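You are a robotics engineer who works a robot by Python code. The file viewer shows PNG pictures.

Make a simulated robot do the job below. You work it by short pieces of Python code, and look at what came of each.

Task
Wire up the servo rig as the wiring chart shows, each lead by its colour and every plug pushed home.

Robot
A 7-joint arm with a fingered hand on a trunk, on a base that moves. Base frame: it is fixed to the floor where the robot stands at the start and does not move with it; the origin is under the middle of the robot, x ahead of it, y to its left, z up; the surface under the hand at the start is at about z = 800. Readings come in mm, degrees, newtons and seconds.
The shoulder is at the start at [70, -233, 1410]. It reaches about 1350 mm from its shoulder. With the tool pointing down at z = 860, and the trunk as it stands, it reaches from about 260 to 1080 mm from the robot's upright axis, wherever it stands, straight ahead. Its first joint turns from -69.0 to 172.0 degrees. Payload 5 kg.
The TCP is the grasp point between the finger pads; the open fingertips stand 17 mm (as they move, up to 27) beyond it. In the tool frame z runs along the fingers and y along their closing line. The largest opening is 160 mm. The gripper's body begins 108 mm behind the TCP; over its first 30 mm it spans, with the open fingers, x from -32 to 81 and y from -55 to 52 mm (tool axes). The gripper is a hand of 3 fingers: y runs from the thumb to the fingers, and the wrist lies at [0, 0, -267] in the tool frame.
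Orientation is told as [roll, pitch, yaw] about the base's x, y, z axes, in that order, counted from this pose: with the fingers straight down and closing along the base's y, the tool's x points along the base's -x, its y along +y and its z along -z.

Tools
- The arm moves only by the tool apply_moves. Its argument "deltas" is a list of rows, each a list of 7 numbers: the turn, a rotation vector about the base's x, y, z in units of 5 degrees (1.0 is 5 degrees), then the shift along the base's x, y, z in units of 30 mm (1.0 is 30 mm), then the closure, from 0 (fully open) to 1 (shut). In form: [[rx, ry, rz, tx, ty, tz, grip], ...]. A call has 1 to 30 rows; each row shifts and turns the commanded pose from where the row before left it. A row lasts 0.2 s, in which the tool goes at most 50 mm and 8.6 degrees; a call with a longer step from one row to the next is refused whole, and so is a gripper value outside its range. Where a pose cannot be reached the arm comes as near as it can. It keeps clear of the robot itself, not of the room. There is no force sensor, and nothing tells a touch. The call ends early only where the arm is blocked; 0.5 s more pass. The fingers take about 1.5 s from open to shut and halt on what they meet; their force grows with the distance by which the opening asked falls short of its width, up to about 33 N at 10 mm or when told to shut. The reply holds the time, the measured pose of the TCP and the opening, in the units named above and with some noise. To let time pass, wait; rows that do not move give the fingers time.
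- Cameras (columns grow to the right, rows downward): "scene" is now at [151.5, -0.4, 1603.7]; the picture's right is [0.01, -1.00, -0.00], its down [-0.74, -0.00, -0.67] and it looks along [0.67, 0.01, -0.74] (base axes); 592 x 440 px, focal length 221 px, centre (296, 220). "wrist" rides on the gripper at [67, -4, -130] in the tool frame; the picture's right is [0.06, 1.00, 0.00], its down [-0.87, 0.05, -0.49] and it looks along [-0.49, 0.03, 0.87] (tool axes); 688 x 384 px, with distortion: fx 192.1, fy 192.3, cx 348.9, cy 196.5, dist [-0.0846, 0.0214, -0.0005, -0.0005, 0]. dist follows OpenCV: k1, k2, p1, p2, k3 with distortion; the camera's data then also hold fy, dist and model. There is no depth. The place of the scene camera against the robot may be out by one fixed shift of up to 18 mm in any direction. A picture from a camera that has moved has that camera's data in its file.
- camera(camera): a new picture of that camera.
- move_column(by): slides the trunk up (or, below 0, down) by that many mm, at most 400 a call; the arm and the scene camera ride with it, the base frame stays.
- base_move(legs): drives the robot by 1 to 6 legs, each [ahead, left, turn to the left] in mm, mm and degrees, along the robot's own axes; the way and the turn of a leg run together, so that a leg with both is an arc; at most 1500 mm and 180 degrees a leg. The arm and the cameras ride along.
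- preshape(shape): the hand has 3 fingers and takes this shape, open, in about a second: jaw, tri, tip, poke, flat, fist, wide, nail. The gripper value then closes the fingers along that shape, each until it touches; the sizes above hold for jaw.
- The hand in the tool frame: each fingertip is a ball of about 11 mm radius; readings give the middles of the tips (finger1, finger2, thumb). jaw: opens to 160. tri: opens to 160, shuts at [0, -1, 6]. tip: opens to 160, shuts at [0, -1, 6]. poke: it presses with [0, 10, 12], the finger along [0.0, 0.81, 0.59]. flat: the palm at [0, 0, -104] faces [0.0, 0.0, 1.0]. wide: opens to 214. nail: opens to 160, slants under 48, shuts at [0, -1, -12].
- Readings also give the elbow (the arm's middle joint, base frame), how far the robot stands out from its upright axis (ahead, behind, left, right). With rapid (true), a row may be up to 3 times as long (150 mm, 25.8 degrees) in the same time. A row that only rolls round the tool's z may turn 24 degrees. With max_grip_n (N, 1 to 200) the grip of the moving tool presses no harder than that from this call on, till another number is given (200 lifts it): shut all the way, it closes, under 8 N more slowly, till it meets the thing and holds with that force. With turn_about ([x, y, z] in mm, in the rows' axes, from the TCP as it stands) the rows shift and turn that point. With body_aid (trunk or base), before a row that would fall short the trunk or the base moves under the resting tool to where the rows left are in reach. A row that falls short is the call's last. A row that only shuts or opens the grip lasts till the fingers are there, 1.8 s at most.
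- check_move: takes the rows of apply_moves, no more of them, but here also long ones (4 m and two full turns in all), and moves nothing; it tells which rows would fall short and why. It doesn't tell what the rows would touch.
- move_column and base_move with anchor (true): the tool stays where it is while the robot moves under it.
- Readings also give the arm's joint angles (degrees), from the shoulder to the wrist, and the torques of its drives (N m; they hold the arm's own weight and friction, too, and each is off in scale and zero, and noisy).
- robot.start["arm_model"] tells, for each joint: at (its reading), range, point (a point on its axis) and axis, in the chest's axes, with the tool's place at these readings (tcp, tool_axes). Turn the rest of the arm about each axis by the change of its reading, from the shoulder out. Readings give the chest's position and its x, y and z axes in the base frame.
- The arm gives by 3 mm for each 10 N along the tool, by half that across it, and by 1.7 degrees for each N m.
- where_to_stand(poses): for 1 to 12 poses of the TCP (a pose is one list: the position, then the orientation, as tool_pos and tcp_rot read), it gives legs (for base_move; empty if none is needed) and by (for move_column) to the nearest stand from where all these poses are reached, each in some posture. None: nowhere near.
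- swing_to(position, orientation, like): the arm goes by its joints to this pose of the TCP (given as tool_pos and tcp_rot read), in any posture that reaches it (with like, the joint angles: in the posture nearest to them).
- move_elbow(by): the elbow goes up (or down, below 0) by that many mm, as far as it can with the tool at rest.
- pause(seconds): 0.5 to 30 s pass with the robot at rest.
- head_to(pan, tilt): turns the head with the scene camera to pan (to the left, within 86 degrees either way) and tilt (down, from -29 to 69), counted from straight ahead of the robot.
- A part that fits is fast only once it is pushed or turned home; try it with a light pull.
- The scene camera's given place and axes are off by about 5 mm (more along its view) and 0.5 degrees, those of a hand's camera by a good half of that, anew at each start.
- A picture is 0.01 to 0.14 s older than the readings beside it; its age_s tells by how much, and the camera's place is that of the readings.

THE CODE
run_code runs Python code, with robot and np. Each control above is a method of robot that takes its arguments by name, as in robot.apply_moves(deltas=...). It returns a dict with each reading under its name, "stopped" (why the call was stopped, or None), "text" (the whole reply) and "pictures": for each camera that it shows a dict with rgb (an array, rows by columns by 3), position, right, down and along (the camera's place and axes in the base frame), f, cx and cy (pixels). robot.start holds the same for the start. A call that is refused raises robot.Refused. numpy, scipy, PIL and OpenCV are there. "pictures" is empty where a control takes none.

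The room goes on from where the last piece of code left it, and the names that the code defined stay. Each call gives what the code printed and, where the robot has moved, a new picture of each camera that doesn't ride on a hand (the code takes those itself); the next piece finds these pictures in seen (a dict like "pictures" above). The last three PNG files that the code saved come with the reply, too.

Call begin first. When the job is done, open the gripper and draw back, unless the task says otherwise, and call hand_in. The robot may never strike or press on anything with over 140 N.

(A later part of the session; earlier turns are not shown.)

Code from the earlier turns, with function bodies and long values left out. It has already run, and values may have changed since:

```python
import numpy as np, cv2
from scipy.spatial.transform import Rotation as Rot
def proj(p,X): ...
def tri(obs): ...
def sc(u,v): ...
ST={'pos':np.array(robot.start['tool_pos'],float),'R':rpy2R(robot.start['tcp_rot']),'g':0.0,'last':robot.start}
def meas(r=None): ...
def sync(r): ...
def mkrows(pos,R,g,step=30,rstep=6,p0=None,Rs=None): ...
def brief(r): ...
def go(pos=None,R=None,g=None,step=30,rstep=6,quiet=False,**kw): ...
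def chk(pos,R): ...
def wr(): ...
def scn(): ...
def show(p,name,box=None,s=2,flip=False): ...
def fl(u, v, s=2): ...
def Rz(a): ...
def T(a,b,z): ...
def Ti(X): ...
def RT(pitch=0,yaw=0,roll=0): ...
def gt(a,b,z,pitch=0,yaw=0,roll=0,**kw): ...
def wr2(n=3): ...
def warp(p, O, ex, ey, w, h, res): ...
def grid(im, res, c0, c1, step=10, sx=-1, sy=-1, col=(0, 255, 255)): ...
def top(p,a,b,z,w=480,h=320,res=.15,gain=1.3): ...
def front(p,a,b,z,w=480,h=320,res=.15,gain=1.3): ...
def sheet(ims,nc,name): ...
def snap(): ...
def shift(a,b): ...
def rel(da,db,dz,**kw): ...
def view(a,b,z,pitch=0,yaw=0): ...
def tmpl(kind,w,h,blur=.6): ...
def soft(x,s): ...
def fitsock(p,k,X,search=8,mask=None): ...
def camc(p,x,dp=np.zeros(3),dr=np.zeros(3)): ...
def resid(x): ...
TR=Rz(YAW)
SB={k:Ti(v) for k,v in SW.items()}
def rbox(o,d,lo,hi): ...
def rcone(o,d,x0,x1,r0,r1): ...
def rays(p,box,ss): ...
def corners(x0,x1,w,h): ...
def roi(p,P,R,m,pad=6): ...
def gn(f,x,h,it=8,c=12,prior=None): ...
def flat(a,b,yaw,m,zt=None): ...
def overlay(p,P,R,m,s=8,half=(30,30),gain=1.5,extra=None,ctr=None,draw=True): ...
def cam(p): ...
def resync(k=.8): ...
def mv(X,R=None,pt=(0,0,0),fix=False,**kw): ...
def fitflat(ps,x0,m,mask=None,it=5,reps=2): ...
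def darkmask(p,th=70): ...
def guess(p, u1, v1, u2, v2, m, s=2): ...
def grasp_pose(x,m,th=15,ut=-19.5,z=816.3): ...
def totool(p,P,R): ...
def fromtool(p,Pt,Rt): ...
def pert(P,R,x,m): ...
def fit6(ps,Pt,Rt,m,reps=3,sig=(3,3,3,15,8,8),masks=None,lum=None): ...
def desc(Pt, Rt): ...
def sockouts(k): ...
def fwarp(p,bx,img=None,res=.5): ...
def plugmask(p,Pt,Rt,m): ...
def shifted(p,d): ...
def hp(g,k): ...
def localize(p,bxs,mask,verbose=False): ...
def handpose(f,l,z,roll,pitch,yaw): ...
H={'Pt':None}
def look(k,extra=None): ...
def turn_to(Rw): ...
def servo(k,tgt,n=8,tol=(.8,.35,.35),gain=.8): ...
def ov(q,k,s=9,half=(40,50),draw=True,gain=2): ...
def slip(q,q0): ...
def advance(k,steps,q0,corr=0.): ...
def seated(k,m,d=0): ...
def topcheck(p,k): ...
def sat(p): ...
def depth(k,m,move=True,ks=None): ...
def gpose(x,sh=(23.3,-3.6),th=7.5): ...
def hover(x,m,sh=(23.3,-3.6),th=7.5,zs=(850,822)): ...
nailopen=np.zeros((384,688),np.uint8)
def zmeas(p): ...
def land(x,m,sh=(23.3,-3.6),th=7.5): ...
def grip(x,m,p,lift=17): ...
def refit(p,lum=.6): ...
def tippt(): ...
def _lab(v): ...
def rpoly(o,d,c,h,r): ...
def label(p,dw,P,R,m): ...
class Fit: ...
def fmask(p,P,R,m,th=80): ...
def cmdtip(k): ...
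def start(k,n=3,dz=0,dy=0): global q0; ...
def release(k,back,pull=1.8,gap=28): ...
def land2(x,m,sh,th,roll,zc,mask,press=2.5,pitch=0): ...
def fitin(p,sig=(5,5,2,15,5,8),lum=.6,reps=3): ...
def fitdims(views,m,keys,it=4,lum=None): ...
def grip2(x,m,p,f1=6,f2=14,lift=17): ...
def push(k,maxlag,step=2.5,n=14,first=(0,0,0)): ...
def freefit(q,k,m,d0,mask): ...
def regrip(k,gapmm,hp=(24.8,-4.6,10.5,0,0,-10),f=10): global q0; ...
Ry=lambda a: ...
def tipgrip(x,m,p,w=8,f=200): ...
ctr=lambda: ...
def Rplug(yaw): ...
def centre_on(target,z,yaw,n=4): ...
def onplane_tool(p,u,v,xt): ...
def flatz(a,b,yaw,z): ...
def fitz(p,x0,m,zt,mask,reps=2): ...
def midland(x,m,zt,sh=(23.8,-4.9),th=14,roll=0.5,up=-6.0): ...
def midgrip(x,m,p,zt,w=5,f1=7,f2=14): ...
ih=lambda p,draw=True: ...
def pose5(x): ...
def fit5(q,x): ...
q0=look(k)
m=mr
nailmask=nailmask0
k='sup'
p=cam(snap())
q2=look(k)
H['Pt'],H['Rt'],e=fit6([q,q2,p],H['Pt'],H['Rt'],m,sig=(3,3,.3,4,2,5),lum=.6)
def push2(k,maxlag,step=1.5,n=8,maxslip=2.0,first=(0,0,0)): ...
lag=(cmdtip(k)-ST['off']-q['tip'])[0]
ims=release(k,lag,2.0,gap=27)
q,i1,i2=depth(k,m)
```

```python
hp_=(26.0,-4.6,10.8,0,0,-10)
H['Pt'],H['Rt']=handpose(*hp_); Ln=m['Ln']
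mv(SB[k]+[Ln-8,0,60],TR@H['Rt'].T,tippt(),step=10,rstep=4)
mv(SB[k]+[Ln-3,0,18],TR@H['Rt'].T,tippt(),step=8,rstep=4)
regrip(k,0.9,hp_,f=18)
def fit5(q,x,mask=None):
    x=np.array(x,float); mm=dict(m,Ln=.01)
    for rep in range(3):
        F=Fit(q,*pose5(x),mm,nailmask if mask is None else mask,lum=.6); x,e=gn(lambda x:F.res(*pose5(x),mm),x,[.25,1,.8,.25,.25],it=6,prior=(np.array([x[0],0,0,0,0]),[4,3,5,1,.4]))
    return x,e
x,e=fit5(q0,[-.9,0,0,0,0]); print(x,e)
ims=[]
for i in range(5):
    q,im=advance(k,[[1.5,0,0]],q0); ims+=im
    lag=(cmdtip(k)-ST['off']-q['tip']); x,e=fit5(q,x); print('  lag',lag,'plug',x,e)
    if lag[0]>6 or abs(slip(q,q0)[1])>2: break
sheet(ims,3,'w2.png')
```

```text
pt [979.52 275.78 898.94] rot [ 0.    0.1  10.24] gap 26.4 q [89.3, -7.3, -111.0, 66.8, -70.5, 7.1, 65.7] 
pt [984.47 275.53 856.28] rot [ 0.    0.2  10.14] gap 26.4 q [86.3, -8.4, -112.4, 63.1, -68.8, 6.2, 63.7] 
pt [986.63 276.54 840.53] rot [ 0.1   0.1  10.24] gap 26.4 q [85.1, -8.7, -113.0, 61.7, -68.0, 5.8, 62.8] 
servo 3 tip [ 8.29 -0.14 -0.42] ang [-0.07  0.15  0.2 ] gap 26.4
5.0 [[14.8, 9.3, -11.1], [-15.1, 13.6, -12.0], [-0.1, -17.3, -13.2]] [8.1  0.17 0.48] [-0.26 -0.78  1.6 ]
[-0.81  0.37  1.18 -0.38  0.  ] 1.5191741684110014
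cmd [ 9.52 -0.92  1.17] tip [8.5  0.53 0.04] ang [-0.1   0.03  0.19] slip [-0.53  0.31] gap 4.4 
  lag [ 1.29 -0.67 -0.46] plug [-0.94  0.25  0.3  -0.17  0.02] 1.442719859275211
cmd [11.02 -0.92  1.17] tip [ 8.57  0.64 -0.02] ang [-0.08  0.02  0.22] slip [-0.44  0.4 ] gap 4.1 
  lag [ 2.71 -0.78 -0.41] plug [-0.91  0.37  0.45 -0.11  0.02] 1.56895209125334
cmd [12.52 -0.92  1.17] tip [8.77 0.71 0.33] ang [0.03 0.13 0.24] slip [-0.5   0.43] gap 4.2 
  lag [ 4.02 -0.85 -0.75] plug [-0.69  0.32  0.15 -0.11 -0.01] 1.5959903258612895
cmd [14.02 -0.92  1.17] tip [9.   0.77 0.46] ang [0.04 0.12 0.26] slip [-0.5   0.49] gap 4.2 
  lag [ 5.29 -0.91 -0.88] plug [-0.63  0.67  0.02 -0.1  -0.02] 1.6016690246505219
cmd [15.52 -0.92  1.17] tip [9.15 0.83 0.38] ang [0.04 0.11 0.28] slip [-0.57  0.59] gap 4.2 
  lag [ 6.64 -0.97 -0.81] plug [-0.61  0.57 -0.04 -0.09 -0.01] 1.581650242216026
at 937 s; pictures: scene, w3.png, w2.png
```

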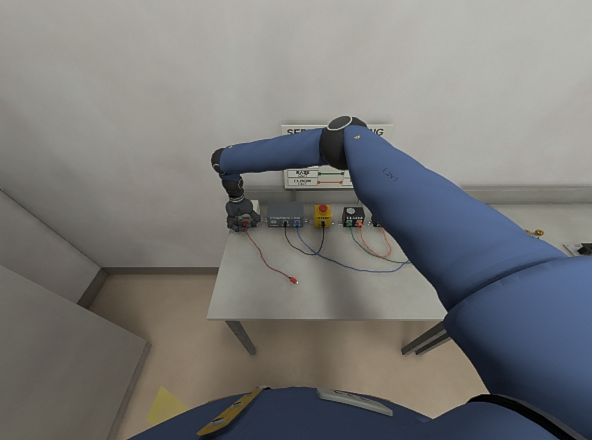

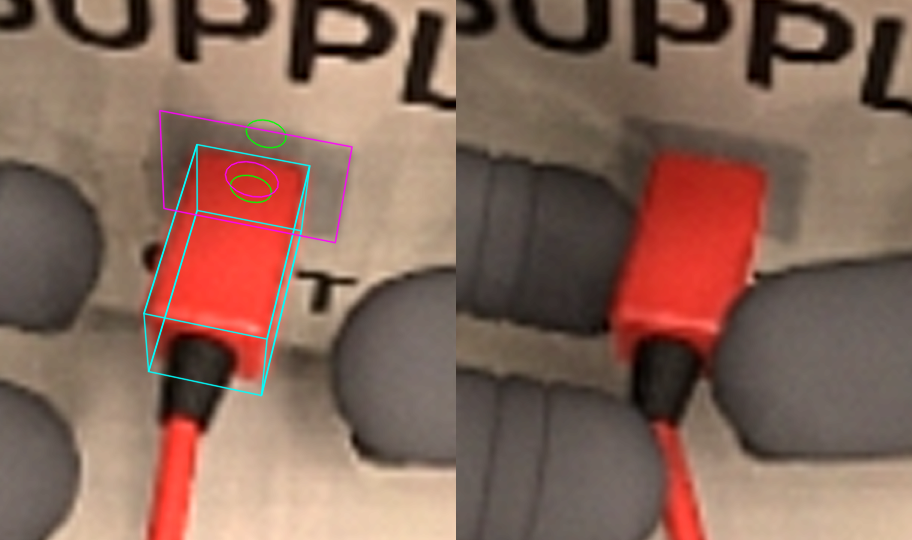

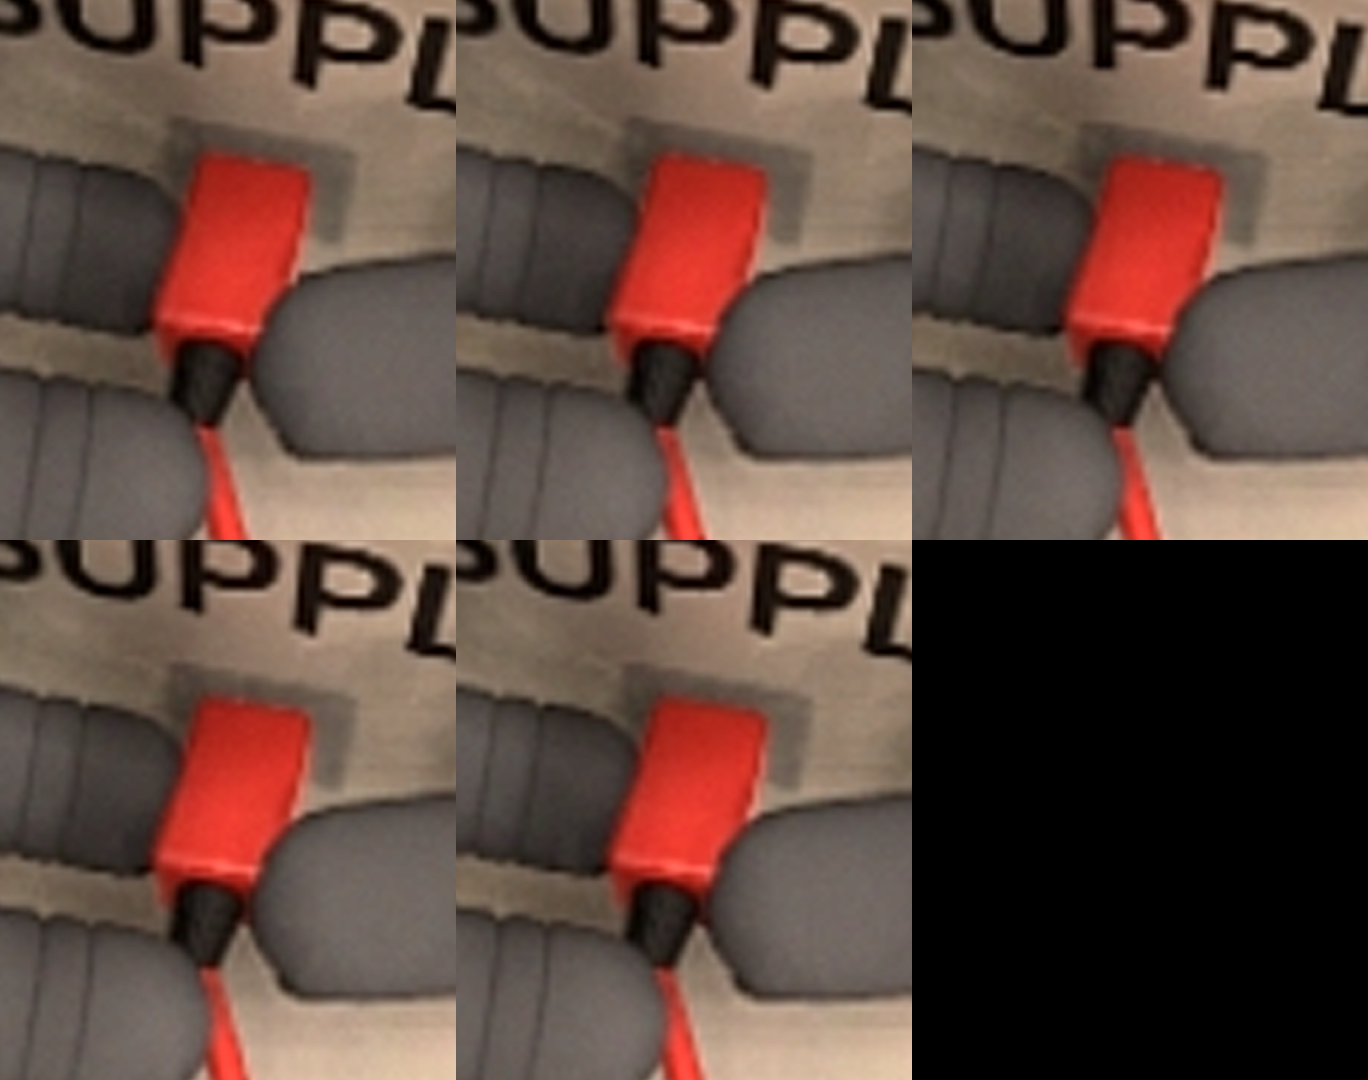

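```python
advance(k,[[-5.3,0,0]],q0)
go(g=1-27/160,max_grip_n=200,quiet=True); rel(-4,0,6,quiet=True,step=4); rel(-6,0,70,quiet=True,step=15)
q,i1,i2=depth(k,m); sheet([i1,i2],2,'w2.png')
mv([860,200,920],RT(0,-30),step=25)
mv([735,70,870],RT(0,-85),step=25,rstep=7,fix=True)
p=cam(snap()); show(p,'w1.png',flip=True)
```

```text
cmd [10.22 -0.92  1.17] tip [8.79 0.69 0.67] ang [-0.05  0.06  0.25] slip [-0.53  0.3 ] gap 4.2 
pt [973.39 271.95 902.3 ] rot [0.   0.4  0.04] gap 27.1 q [88.3, -8.0, -109.3, 60.9, -72.4, 7.8, 70.7] 
sup shoulder [-0.55  0.33  0.18] 2.8525081996282764
pt [858.98 198.73 919.5 ] rot [  0.1    0.3  -29.96] gap 27.1 q [89.7, 3.1, -109.7, 88.5, -70.1, 0.1, 115.9] 
pt [739.23  71.66 869.8 ] rot [ -0.4    0.5  -83.66] gap 27.1 q [73.5, 19.2, -96.2, 109.0, -83.7, -18.3, 173.5]
at 947 s; pictures: scene, w2.png, w1.png
```

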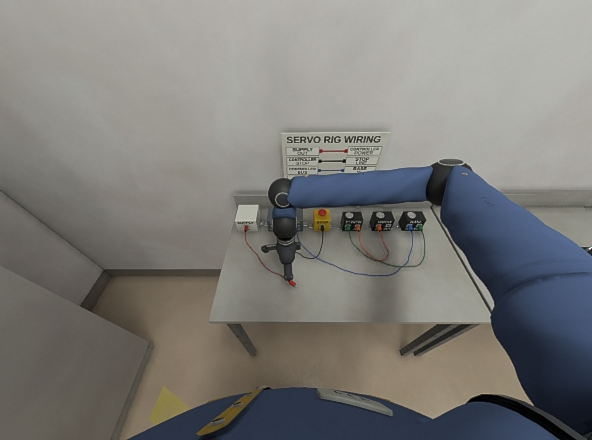

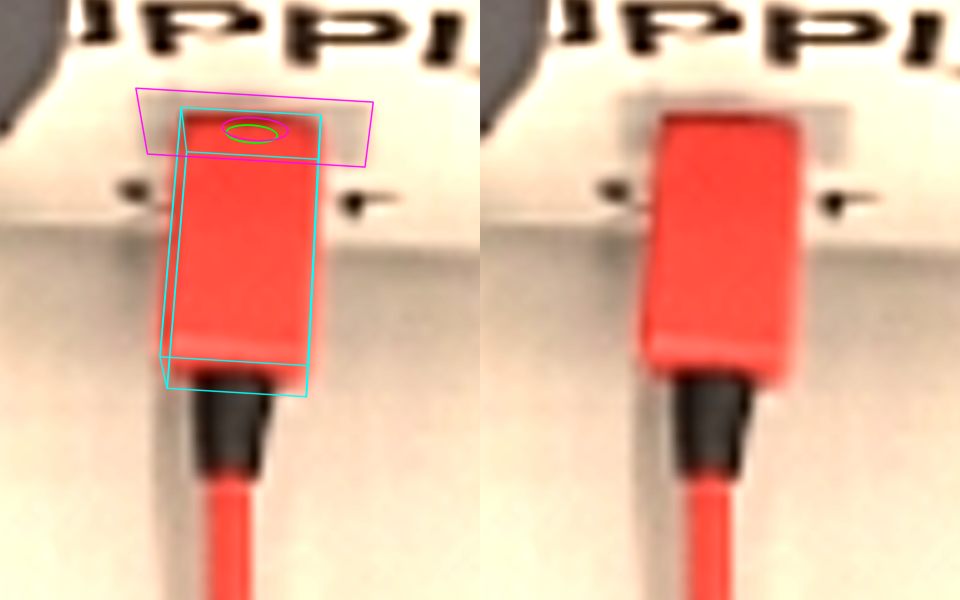

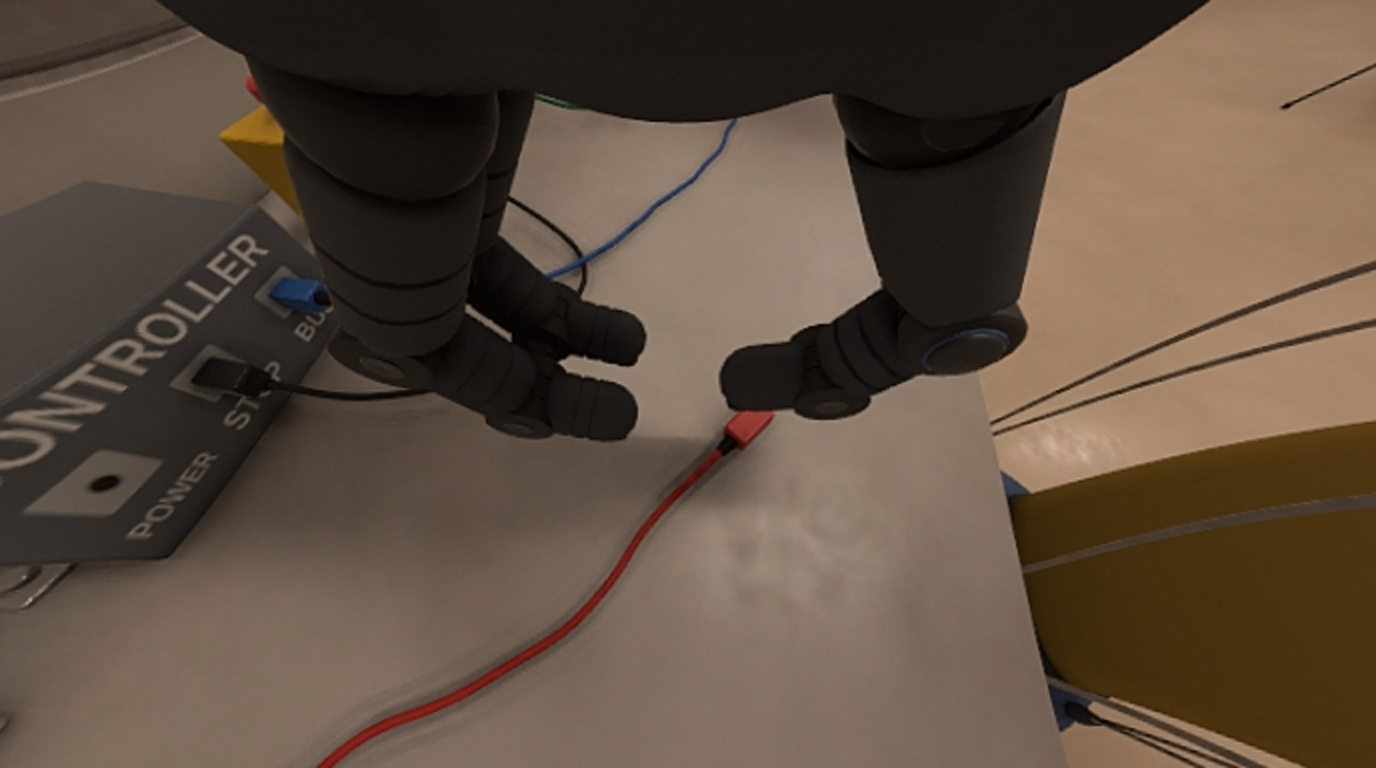

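```python
x=guess(p,750,422,718,453,m); print(x)
x,e=fitflat([p],x,m,nailopen,reps=3); print(x,e)
c=x[:2]-12.75*np.array([np.cos(np.radians(x[2])),np.sin(np.radians(x[2]))])
mv([c[0],c[1],880],RT(0,0),step=25,rstep=7)
mv([c[0],c[1],850],RT(0,x[2]+180),step=25,rstep=7,fix=True)
p=cam(snap()); show(p,'w1.png',flip=True)
x,e=fitflat([p],x,m,nailopen,reps=3); print(x,e)
P,R=flat(*x,m)
sheet([overlay(p,P,R,m,8,(35,45),2),overlay(p,P,R,m,8,(35,45),2,draw=False)],2,'w2.png')
```

```text
[ 694.75   43.71 -127.66]
[ 695.66   43.72 -126.49] 1.8587223207910493
pt [708.07  56.23 880.3 ] rot [-0.3   0.7   1.64] gap 27.1 q [88.3, 16.1, -115.4, 115.1, -67.3, -11.7, 95.6] 
pt [705.73  54.88 849.6 ] rot [-0.3   0.1  53.54] gap 27.1 q [91.4, 13.9, -121.2, 115.7, -61.7, -11.9, 45.2] 
[ 696.43   42.99 -125.9 ] 4.570284342949793
at 952 s; pictures: scene, w1.png, w2.png
```

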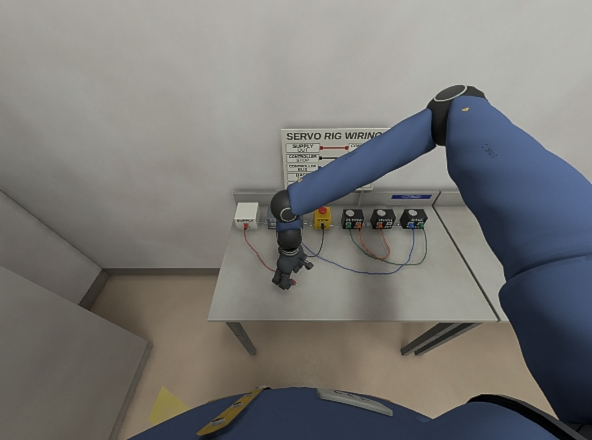

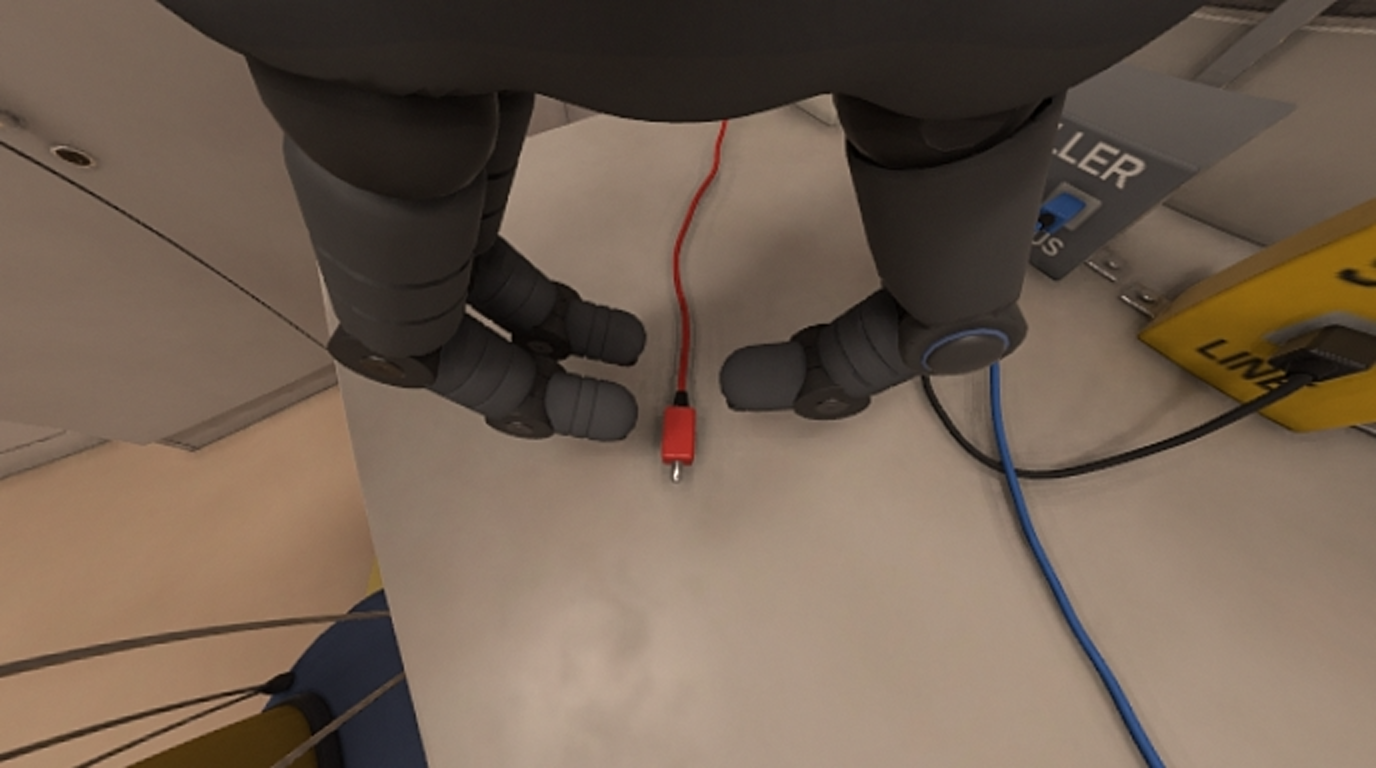

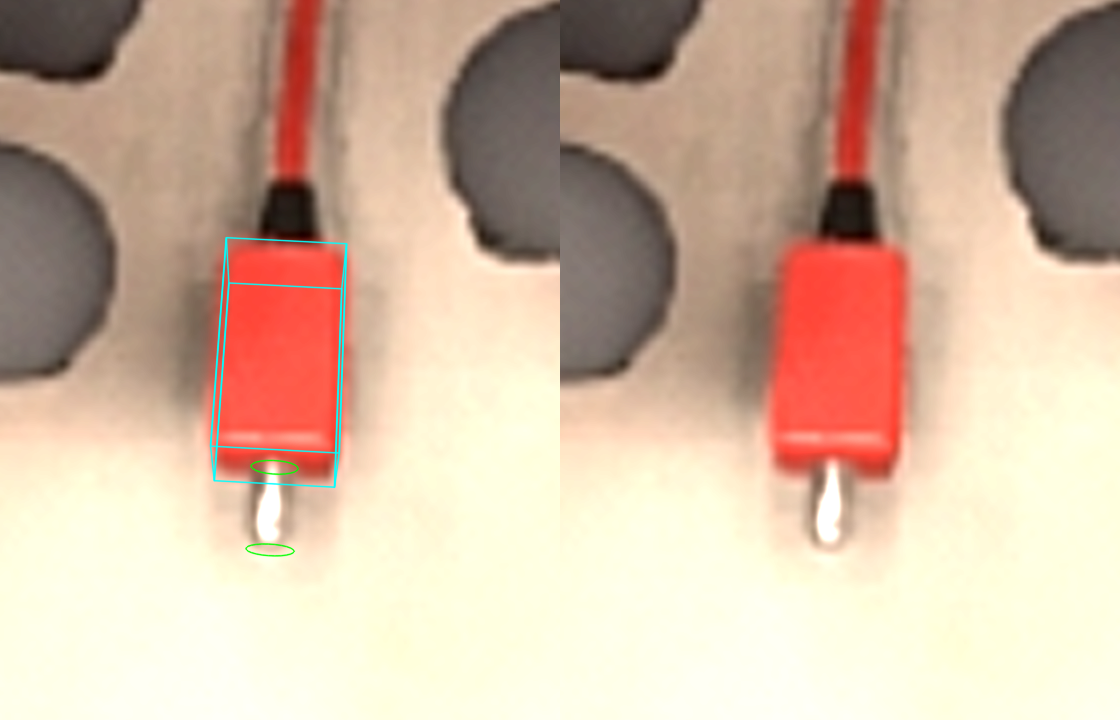

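```python
x,p=land2(x,m,(-12.75,-0.8),180,0,799.3,nailopen)
pa,pb=grip2(x,m,p,f1=6,f2=0,lift=10)
fitin(pb,sig=(4,4,1.5,10,5,8))
sheet([ih(pa,False),ih(pb),ih(pb,False)],3,'w2.png')
```

```text
pt [702.28  53.61 822.  ] rot [ 0.1  -0.2  54.04] gap 27.1 q [89.0, 14.2, -122.1, 114.0, -60.2, -13.8, 42.7] 
pt [702.83  53.83 805.  ] rot [ 0.1  -0.2  54.04] gap 27.1 q [87.7, 14.0, -122.6, 112.7, -59.6, -14.6, 41.7] 
 err [-0.4  -1.12] 805.1267382955727 [-13.89  -1.06   1.81   0.03  -0.27 179.71]
 err [-0.68 -0.49] 803.9131171619781 [-13.54  -0.49   3.23   0.16  -0.24 179.82]
 down 799.8085205210806 [-12.73  -0.42   6.94   0.1   -0.23 179.71] [[15.0, 24.1, -11.2], [-14.9, 23.5, -12.2], [-0.1, -25.0, -13.4]]
 shut 798.4617858072123 11.7 [[15.1, 15.2, -11.5], [-15.1, 13.9, -12.1], [-0.8, -18.7, -13.8]]
 lifted 10.7 [[15.1, 15.2, -11.5], [-15.1, 13.9, -12.1], [-0.8, -18.7, -13.8]]
 guess [-12.73  -0.42   8.14   0.1   -0.23 179.71]
 in hand [-12.09  -1.61   7.25  -1.11   2.16 177.49] 7.940318633095309
at 960 s; pictures: scene, w2.png
```

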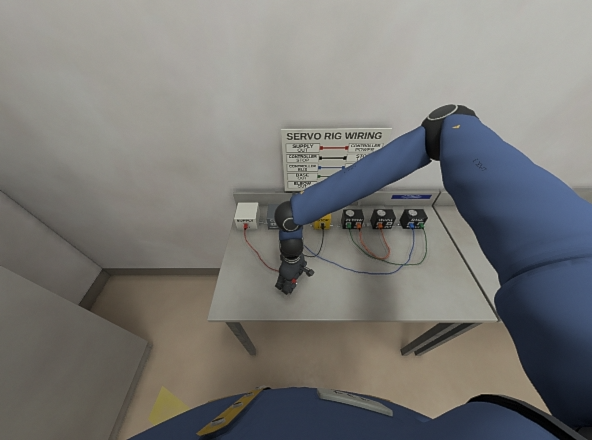

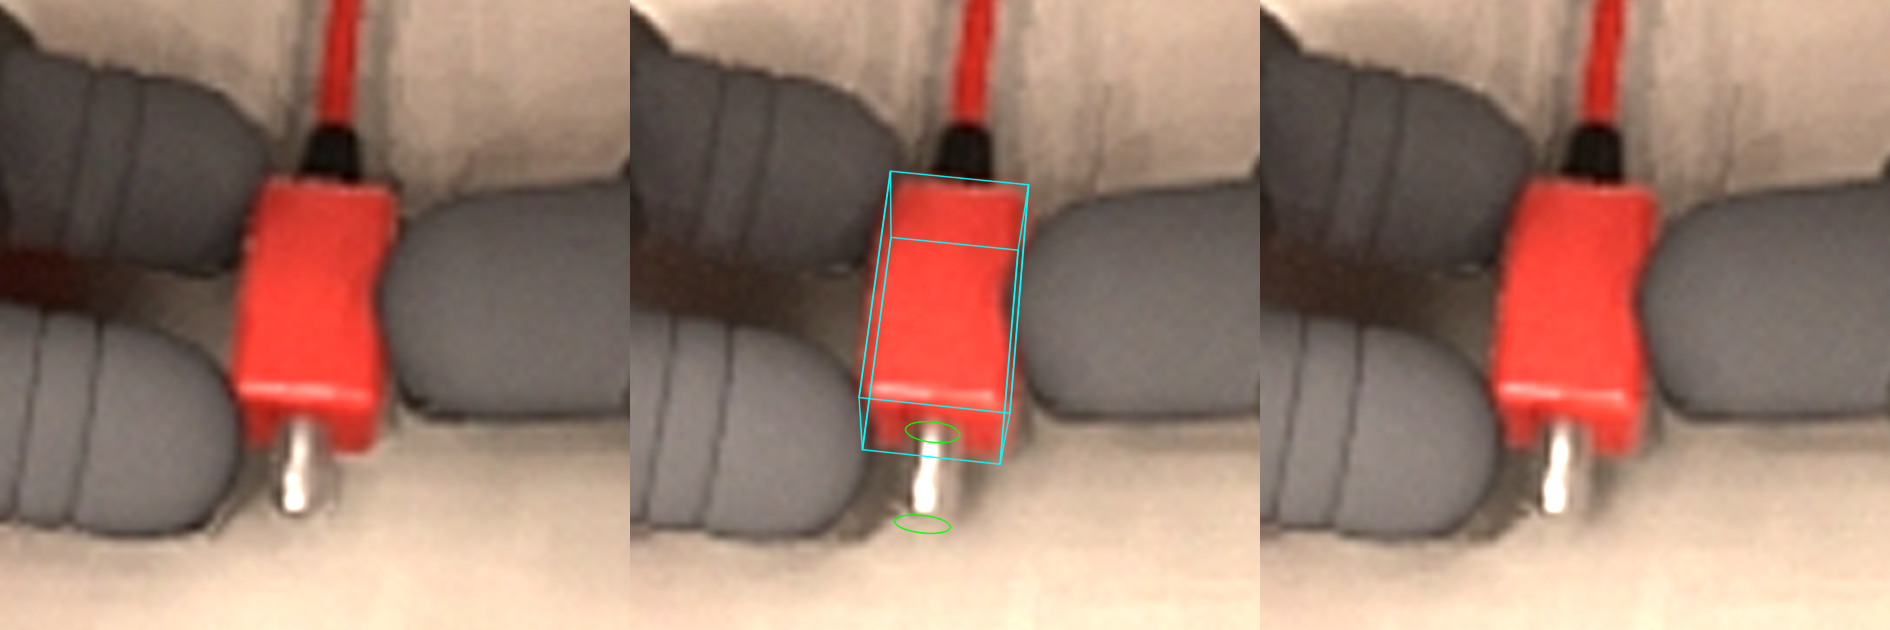

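```python
H['Pt'],H['Rt']=handpose(-12.3,-1.5,7.8,0,0,177.8)
mv([712,125,814],Rplug(-90),ctr(),step=8,rstep=4)
mv([745,140,814],Rplug(-55),ctr(),step=8,rstep=4)
mv([772,125,814],Rplug(-40),ctr(),step=8,rstep=4)
p=cam(snap()); rel(0,0,799.5-zmeas(p),quiet=True,step=3)
go(g=1-27/160,max_grip_n=200,quiet=True); robot.pause(seconds=.5)
rel(0,0,40,quiet=True,step=8)
p=cam(snap()); show(p,'w1.png',flip=True)
x,e=fitflat([p],[782,117,-40],m,nailopen,reps=3); print(x,e)
P,R=flat(*x,m)
sheet([overlay(p,P,R,m,8,(35,45),2),overlay(p,P,R,m,8,(35,45),2,draw=False)],2,'w2.png')
```

```text
pt [712.03 125.45 812.9 ] rot [ 0.1  -0.4  92.04] gap 9.9 q [90.6, 5.6, -124.0, 108.4, -57.0, -9.8, 8.0] 
pt [744.67 138.95 815.31] rot [ -0.2   -0.4  127.44] gap 9.5 q [93.5, 3.1, -126.5, 104.7, -53.7, -5.5, -28.3] 
pt [771.92 124.85 815.01] rot [ -0.1   -0.5  142.44] gap 9.5 q [92.9, 5.3, -126.1, 102.5, -54.0, -4.6, -47.2] 
[774.24 112.52 -63.65] 1.9755033333901575
at 970 s; pictures: scene, w1.png, w2.png
```

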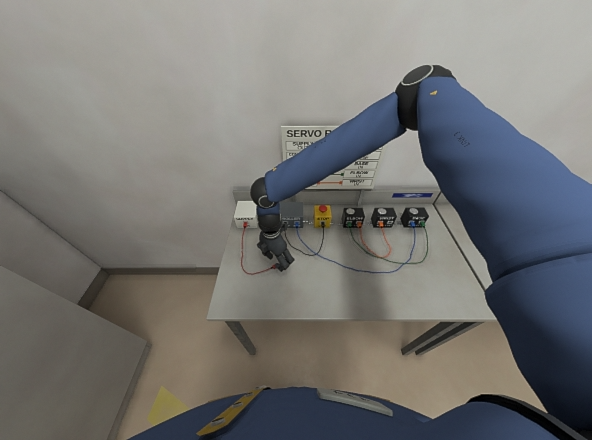

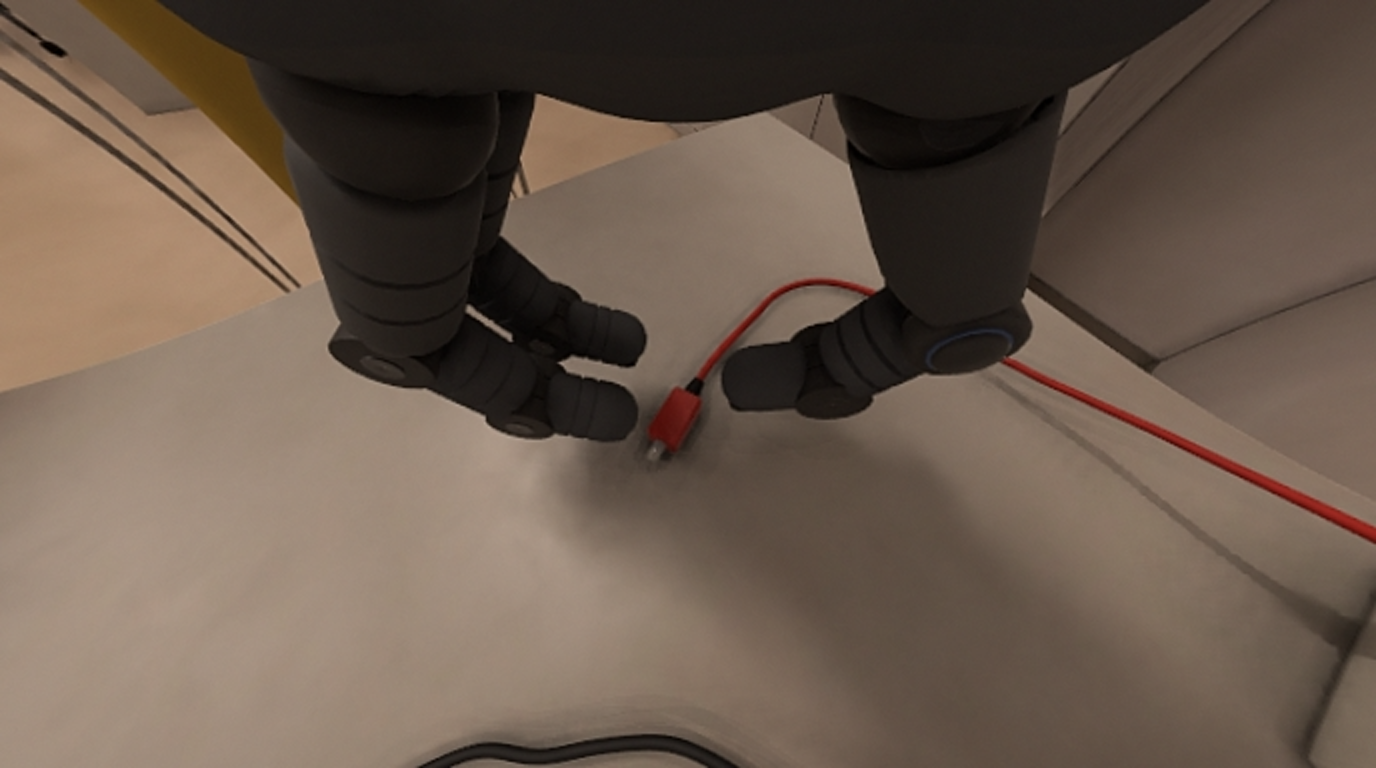

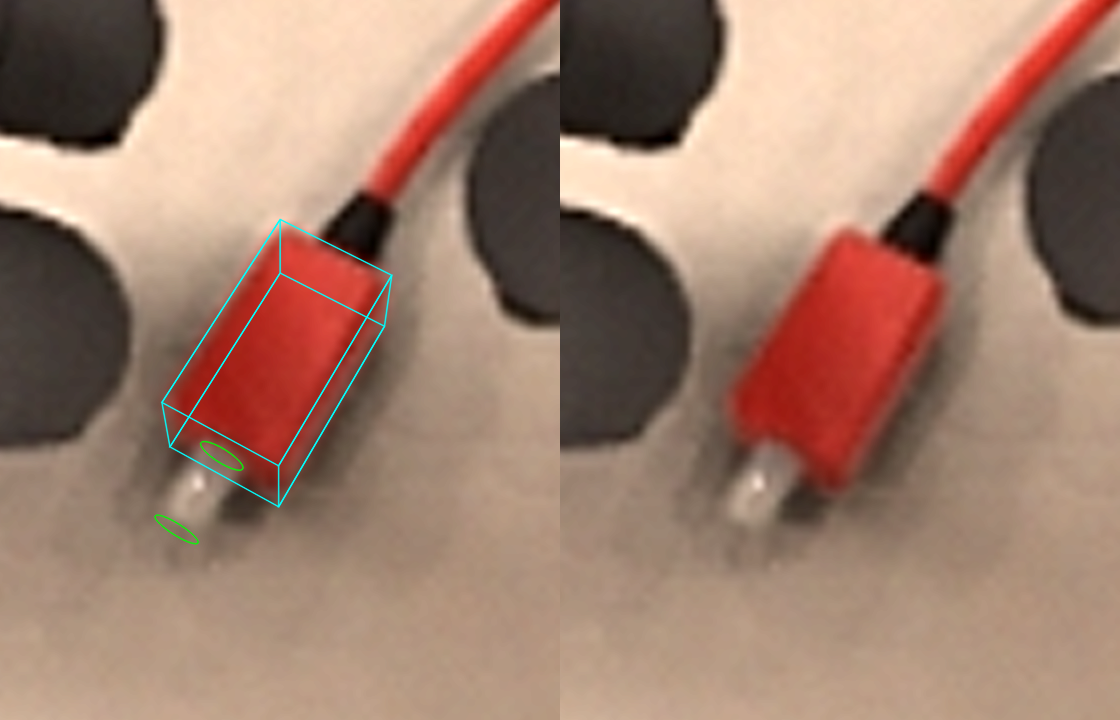

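```python
G,y=gpose(x,(24.3,-4.2),10)
mv([G[0],G[1],865],RT(0,60),step=20,rstep=7)
mv([G[0],G[1],850],RT(0,y),step=20,rstep=7)
x,p=land2(x,m,(24.3,-4.2),10,0,799.3,nailopen)
i0=overlay(p,*flat(*x,m),m,7,(45,45),2)
pa,pb=grip2(x,m,p,f1=6,f2=12)
fitin(pb,sig=(4,4,1.0,10,5,8))
sheet([i0,ih(pa,False),ih(pb),ih(pb,False)],2,'w2.png')
```

```text
pt [762.47 133.55 865.7 ] rot [ 0.   -0.3  60.14] gap 24.7 q [89.2, 9.3, -113.1, 105.2, -67.6, -7.2, 35.0] 
pt [763.56 133.99 848.5 ] rot [  0.1   -0.1  -53.56] gap 24.7 q [83.8, 10.4, -108.6, 103.3, -72.3, -10.8, 146.2] 
pt [762.72 134.43 820.6 ] rot [  0.1    0.   -53.96] gap 24.7 q [81.8, 10.2, -109.5, 101.4, -71.0, -12.4, 144.8] 
pt [760.37 134.3  803.4 ] rot [  0.     0.   -53.96] gap 24.7 q [80.5, 10.0, -110.0, 100.3, -70.3, -13.3, 143.9] 
 err [-0.39  0.18] 804.2040302232358 [23.95 -4.26  1.97 -0.07  0.05 -9.64]
 down 799.6900423838875 [24.44 -4.78  7.29 -0.23  0.07 -9.89] [[14.8, 24.2, -11.9], [-15.1, 23.8, -12.3], [0.1, -25.3, -13.1]]
 shut 799.4546717914409 6.6 [[14.9, 7.9, -12.1], [-14.6, 15.6, -11.6], [0.1, -18.4, -12.9]]
 lifted 5.1 [[15.1, 8.4, -11.6], [-15.0, 14.8, -11.6], [0.1, -18.4, -12.9]]
 guess [24.44 -4.78  7.15 -0.23  0.07 -9.89]
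 in hand [24.91 -2.21  7.22 -5.54  0.51  0.2 ] 2.8903122175857607
at 985 s; pictures: scene, w2.png
```

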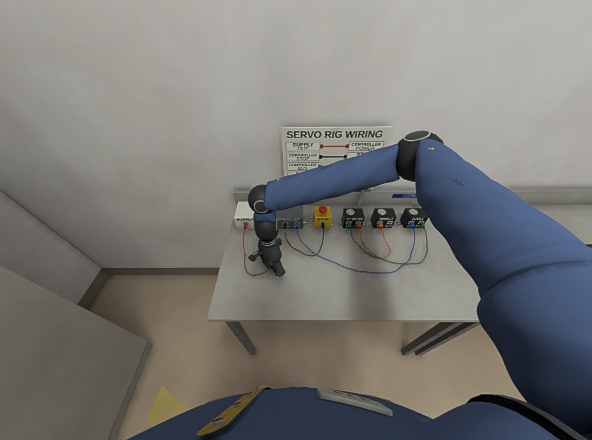

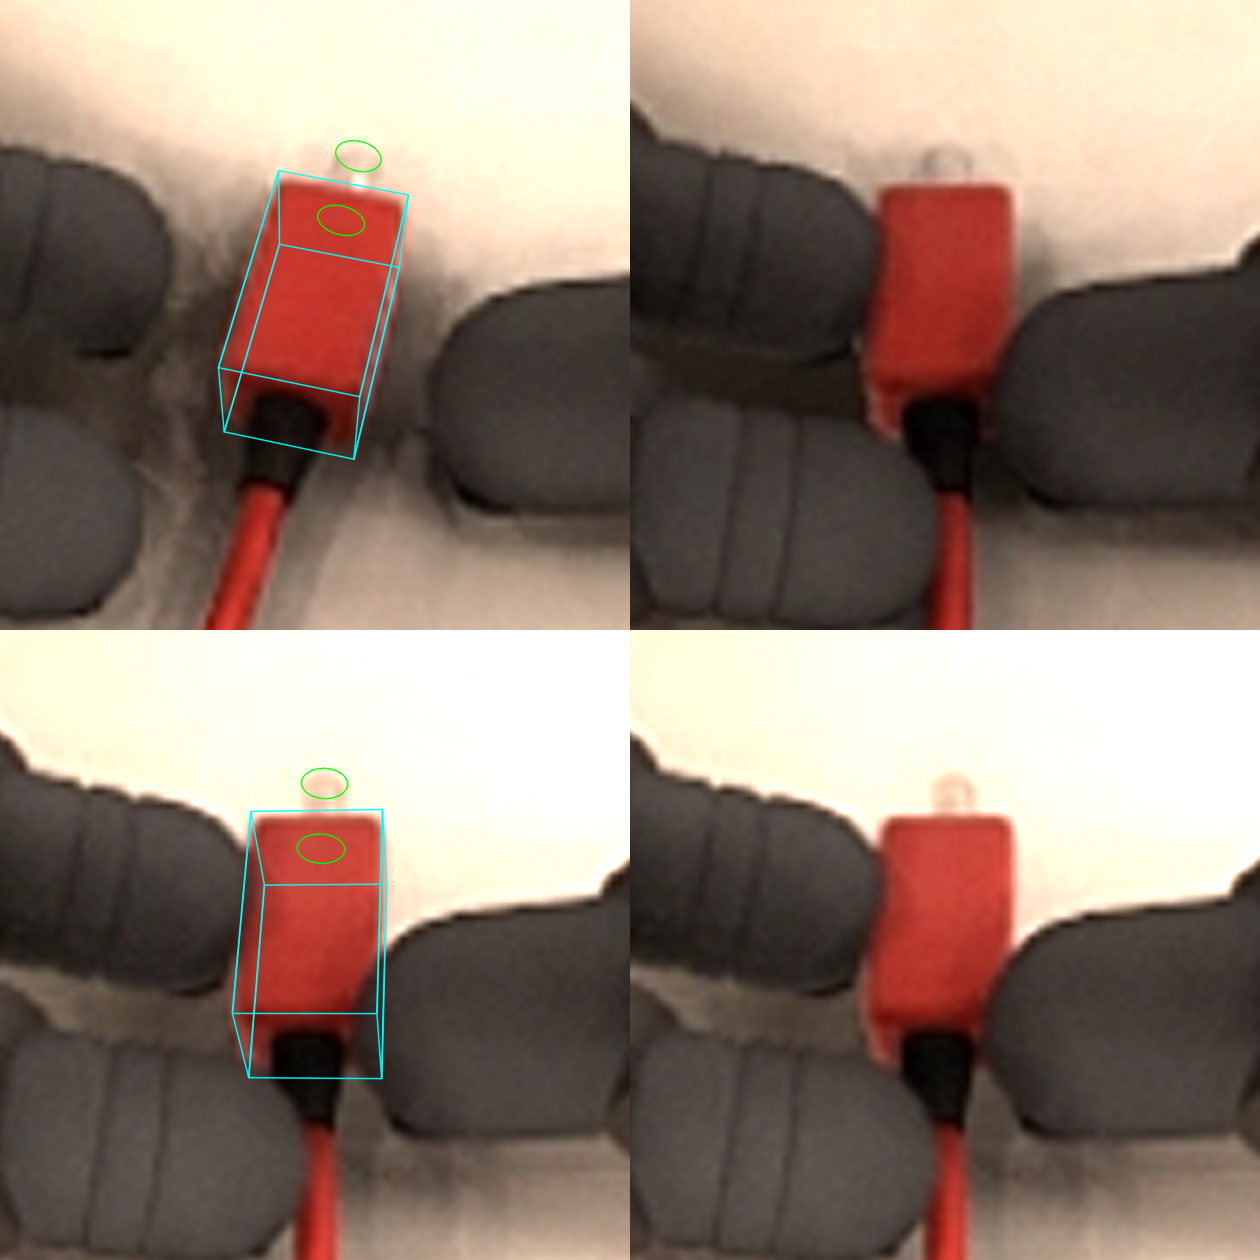

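```python
k='pow'
Rx=lambda a: Rot.from_euler('x',a,degrees=True).as_matrix()
mv([790,135,850],None,ctr(),step=10)
mv([880,150,862],Rplug(0),ctr(),step=10,rstep=5)
p=cam(snap()); fitin(p,sig=(4,4,.5,6,4,8))
phi=desc(H['Pt'],H['Rt'])[3]-8; print(phi)
mv(SB[k]+[-28,0,14],TR@Rx(phi)@H['Rt'].T,tippt(),step=10,rstep=4)
mv(SB[k]+[-15,0,0],TR@Rx(phi)@H['Rt'].T,tippt(),step=6,rstep=4,fix=True)
q=look(k); q2=look(k)
H['Pt'],H['Rt'],e=fit6([q,q2,p],H['Pt'],H['Rt'],m,sig=(3,3,.3,4,2,5),lum=.6); print(desc(H['Pt'],H['Rt']),e)
print(q['tip'],q['ang'],ST['last']['fingertips']); 
show(q,'w1.png',flip=True)
sheet([ov(q,k),ov(q,k,draw=False)],2,'w2.png')
```

```text
pt [790.15 134.89 849.75] rot [  0.2   -0.1  -53.96] gap 5.1 q [85.0, 9.1, -108.9, 100.2, -71.5, -8.7, 144.8] 
pt [879.63 148.34 862.3 ] rot [ 5.5  -0.5  -0.36] gap 4.6 q [88.9, 9.8, -113.9, 92.4, -60.5, -2.2, 82.9] 
 in hand [24.75 -2.04  7.33 -7.24  1.08  0.43] 3.0830796901558517
-15.244537625850114
pt [950.   142.36 855.01] rot [-8.1  -1.1  -0.26] gap 4.6 q [89.8, -0.1, -117.8, 78.9, -70.3, 2.4, 80.4] 
pt [963.5  145.28 839.83] rot [-7.9  -1.3  -0.16] gap 4.6 q [88.8, -0.8, -118.5, 76.0, -69.5, 2.2, 78.7] 
[24.58 -2.18  7.61 -7.33  0.59  0.84] 4.149464237402086
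[-13.86  -0.77  -0.6 ] [-15.17  -0.29   0.09] [[15.1, 8.4, -11.6], [-15.0, 14.8, -11.6], [0.1, -16.8, -12.6]]
at 992 s; pictures: scene, w1.png, w2.png
```

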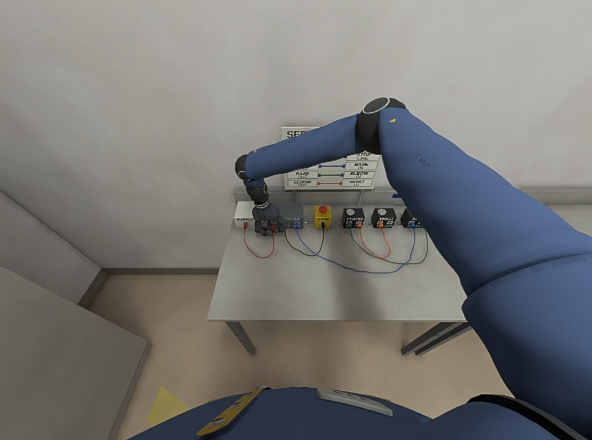

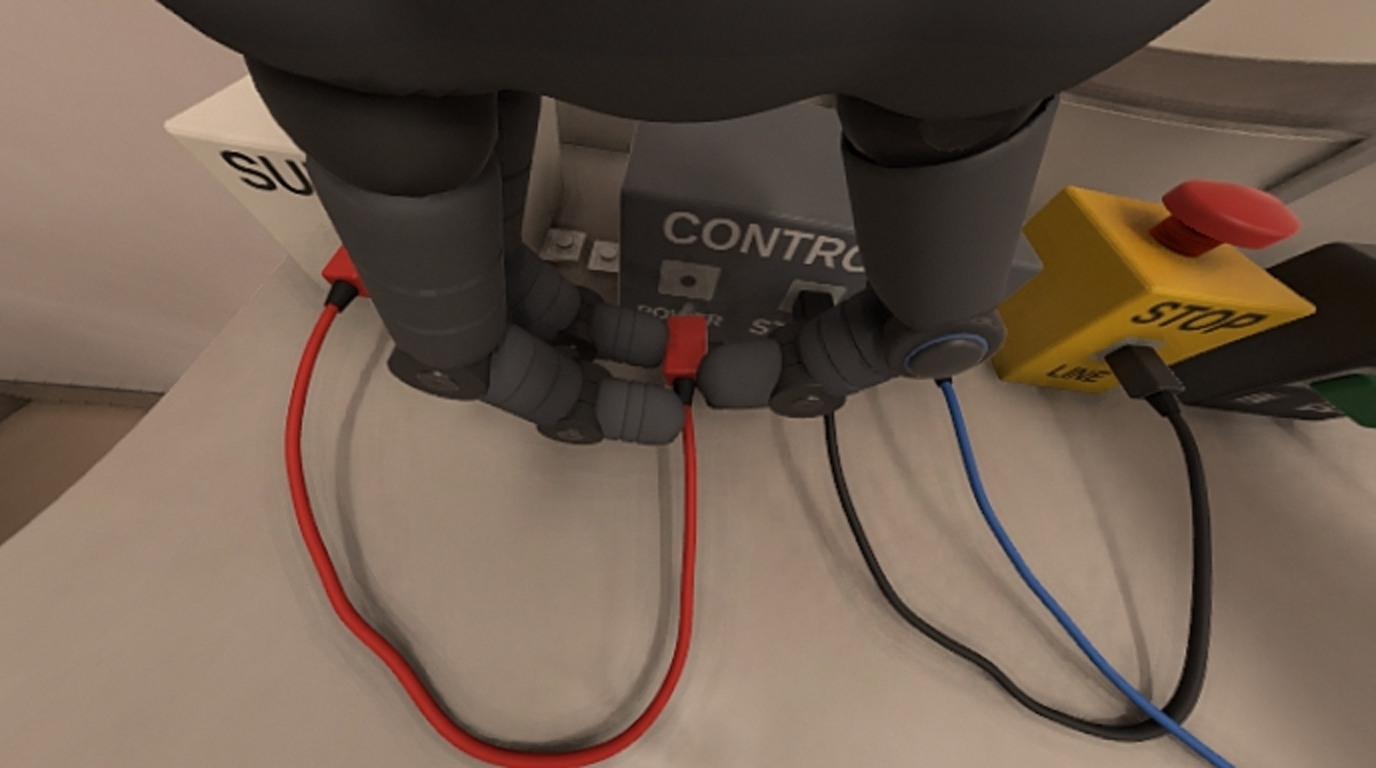

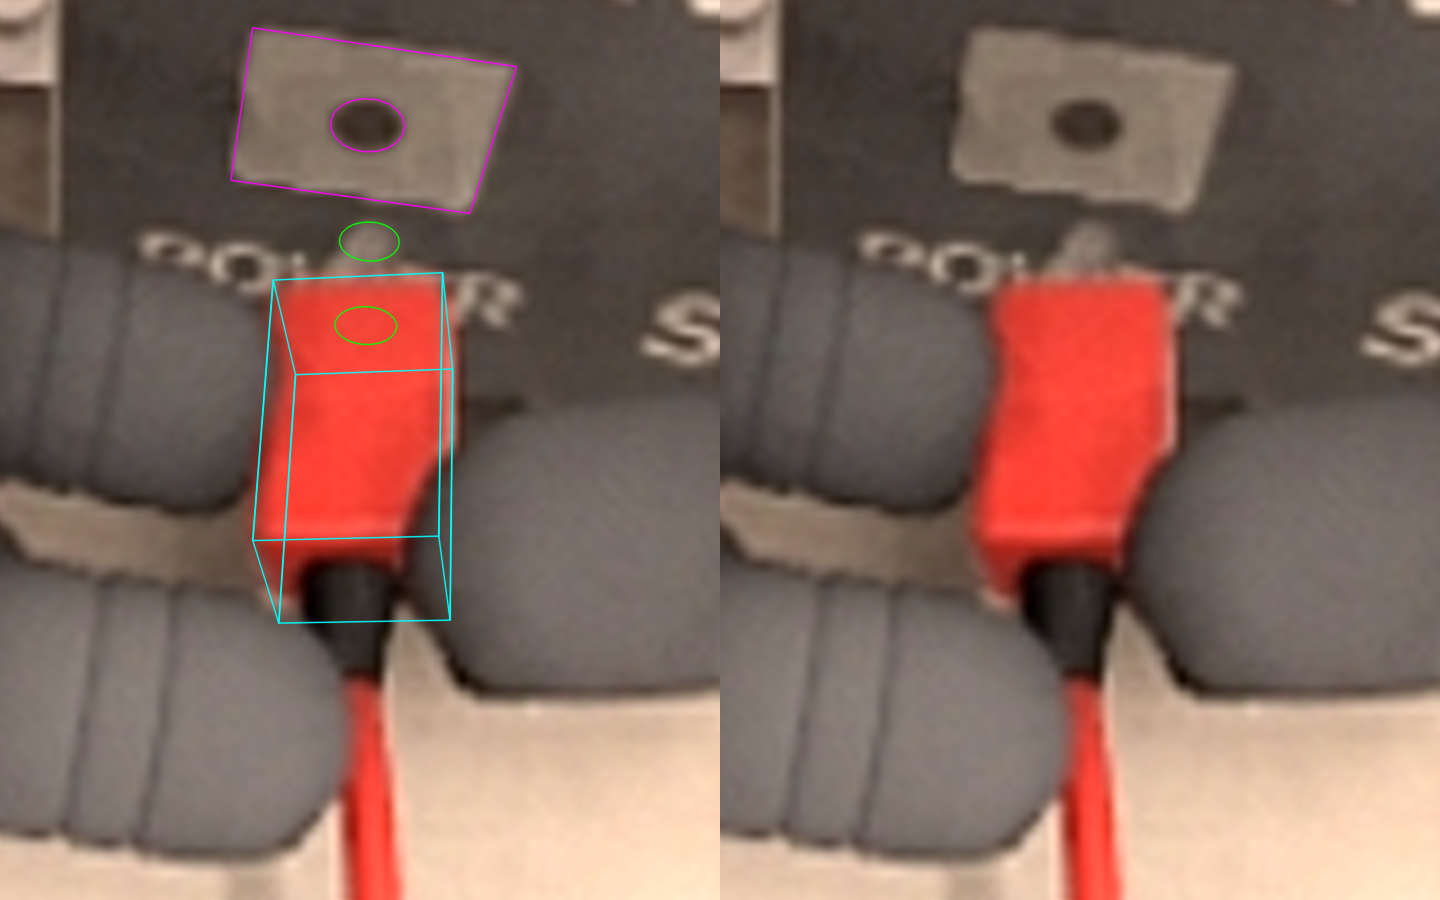

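```python
hz=onplane_tool(q,805,401,13); hz[0]=0
Hh=Ti(q['tp']+q['tR']@hz); print(hz,'hinge',Hh,'dist to black top edge',np.hypot(Hh[1]-(SB['cst'][1]+7),Hh[2]-(SB['cst'][2]+7)))
turn_to(TR@Rx(phi)@H['Rt'].T)
q=start(k,3)
```

```text
[  0.   -40.23 -22.22] hinge [929.65 108.5  859.4 ] dist to black top edge 16.43870216944109
servo 2 tip [-2.06 -0.35  0.3 ] ang [-15.22  -0.24   0.12] gap 4.6
off [-1.45  0.53 -0.13]
cmd [-1.51  0.18  0.18] tip [-1.21  0.09  0.18] ang [-15.25  -0.16   0.01] slip [0.01 0.04] gap 4.6 
cmd [0.49 0.18 0.18] tip [ 0.55 -0.1   0.68] ang [-15.23  -0.17   0.04] slip [-0.04  0.19] gap 4.5 
cmd [2.49 0.18 0.18] tip [1.56 0.11 0.37] ang [-15.29  -0.21   0.02] slip [-0.01  0.19] gap 4.4
at 996 s; pictures: scene, w2.png
```

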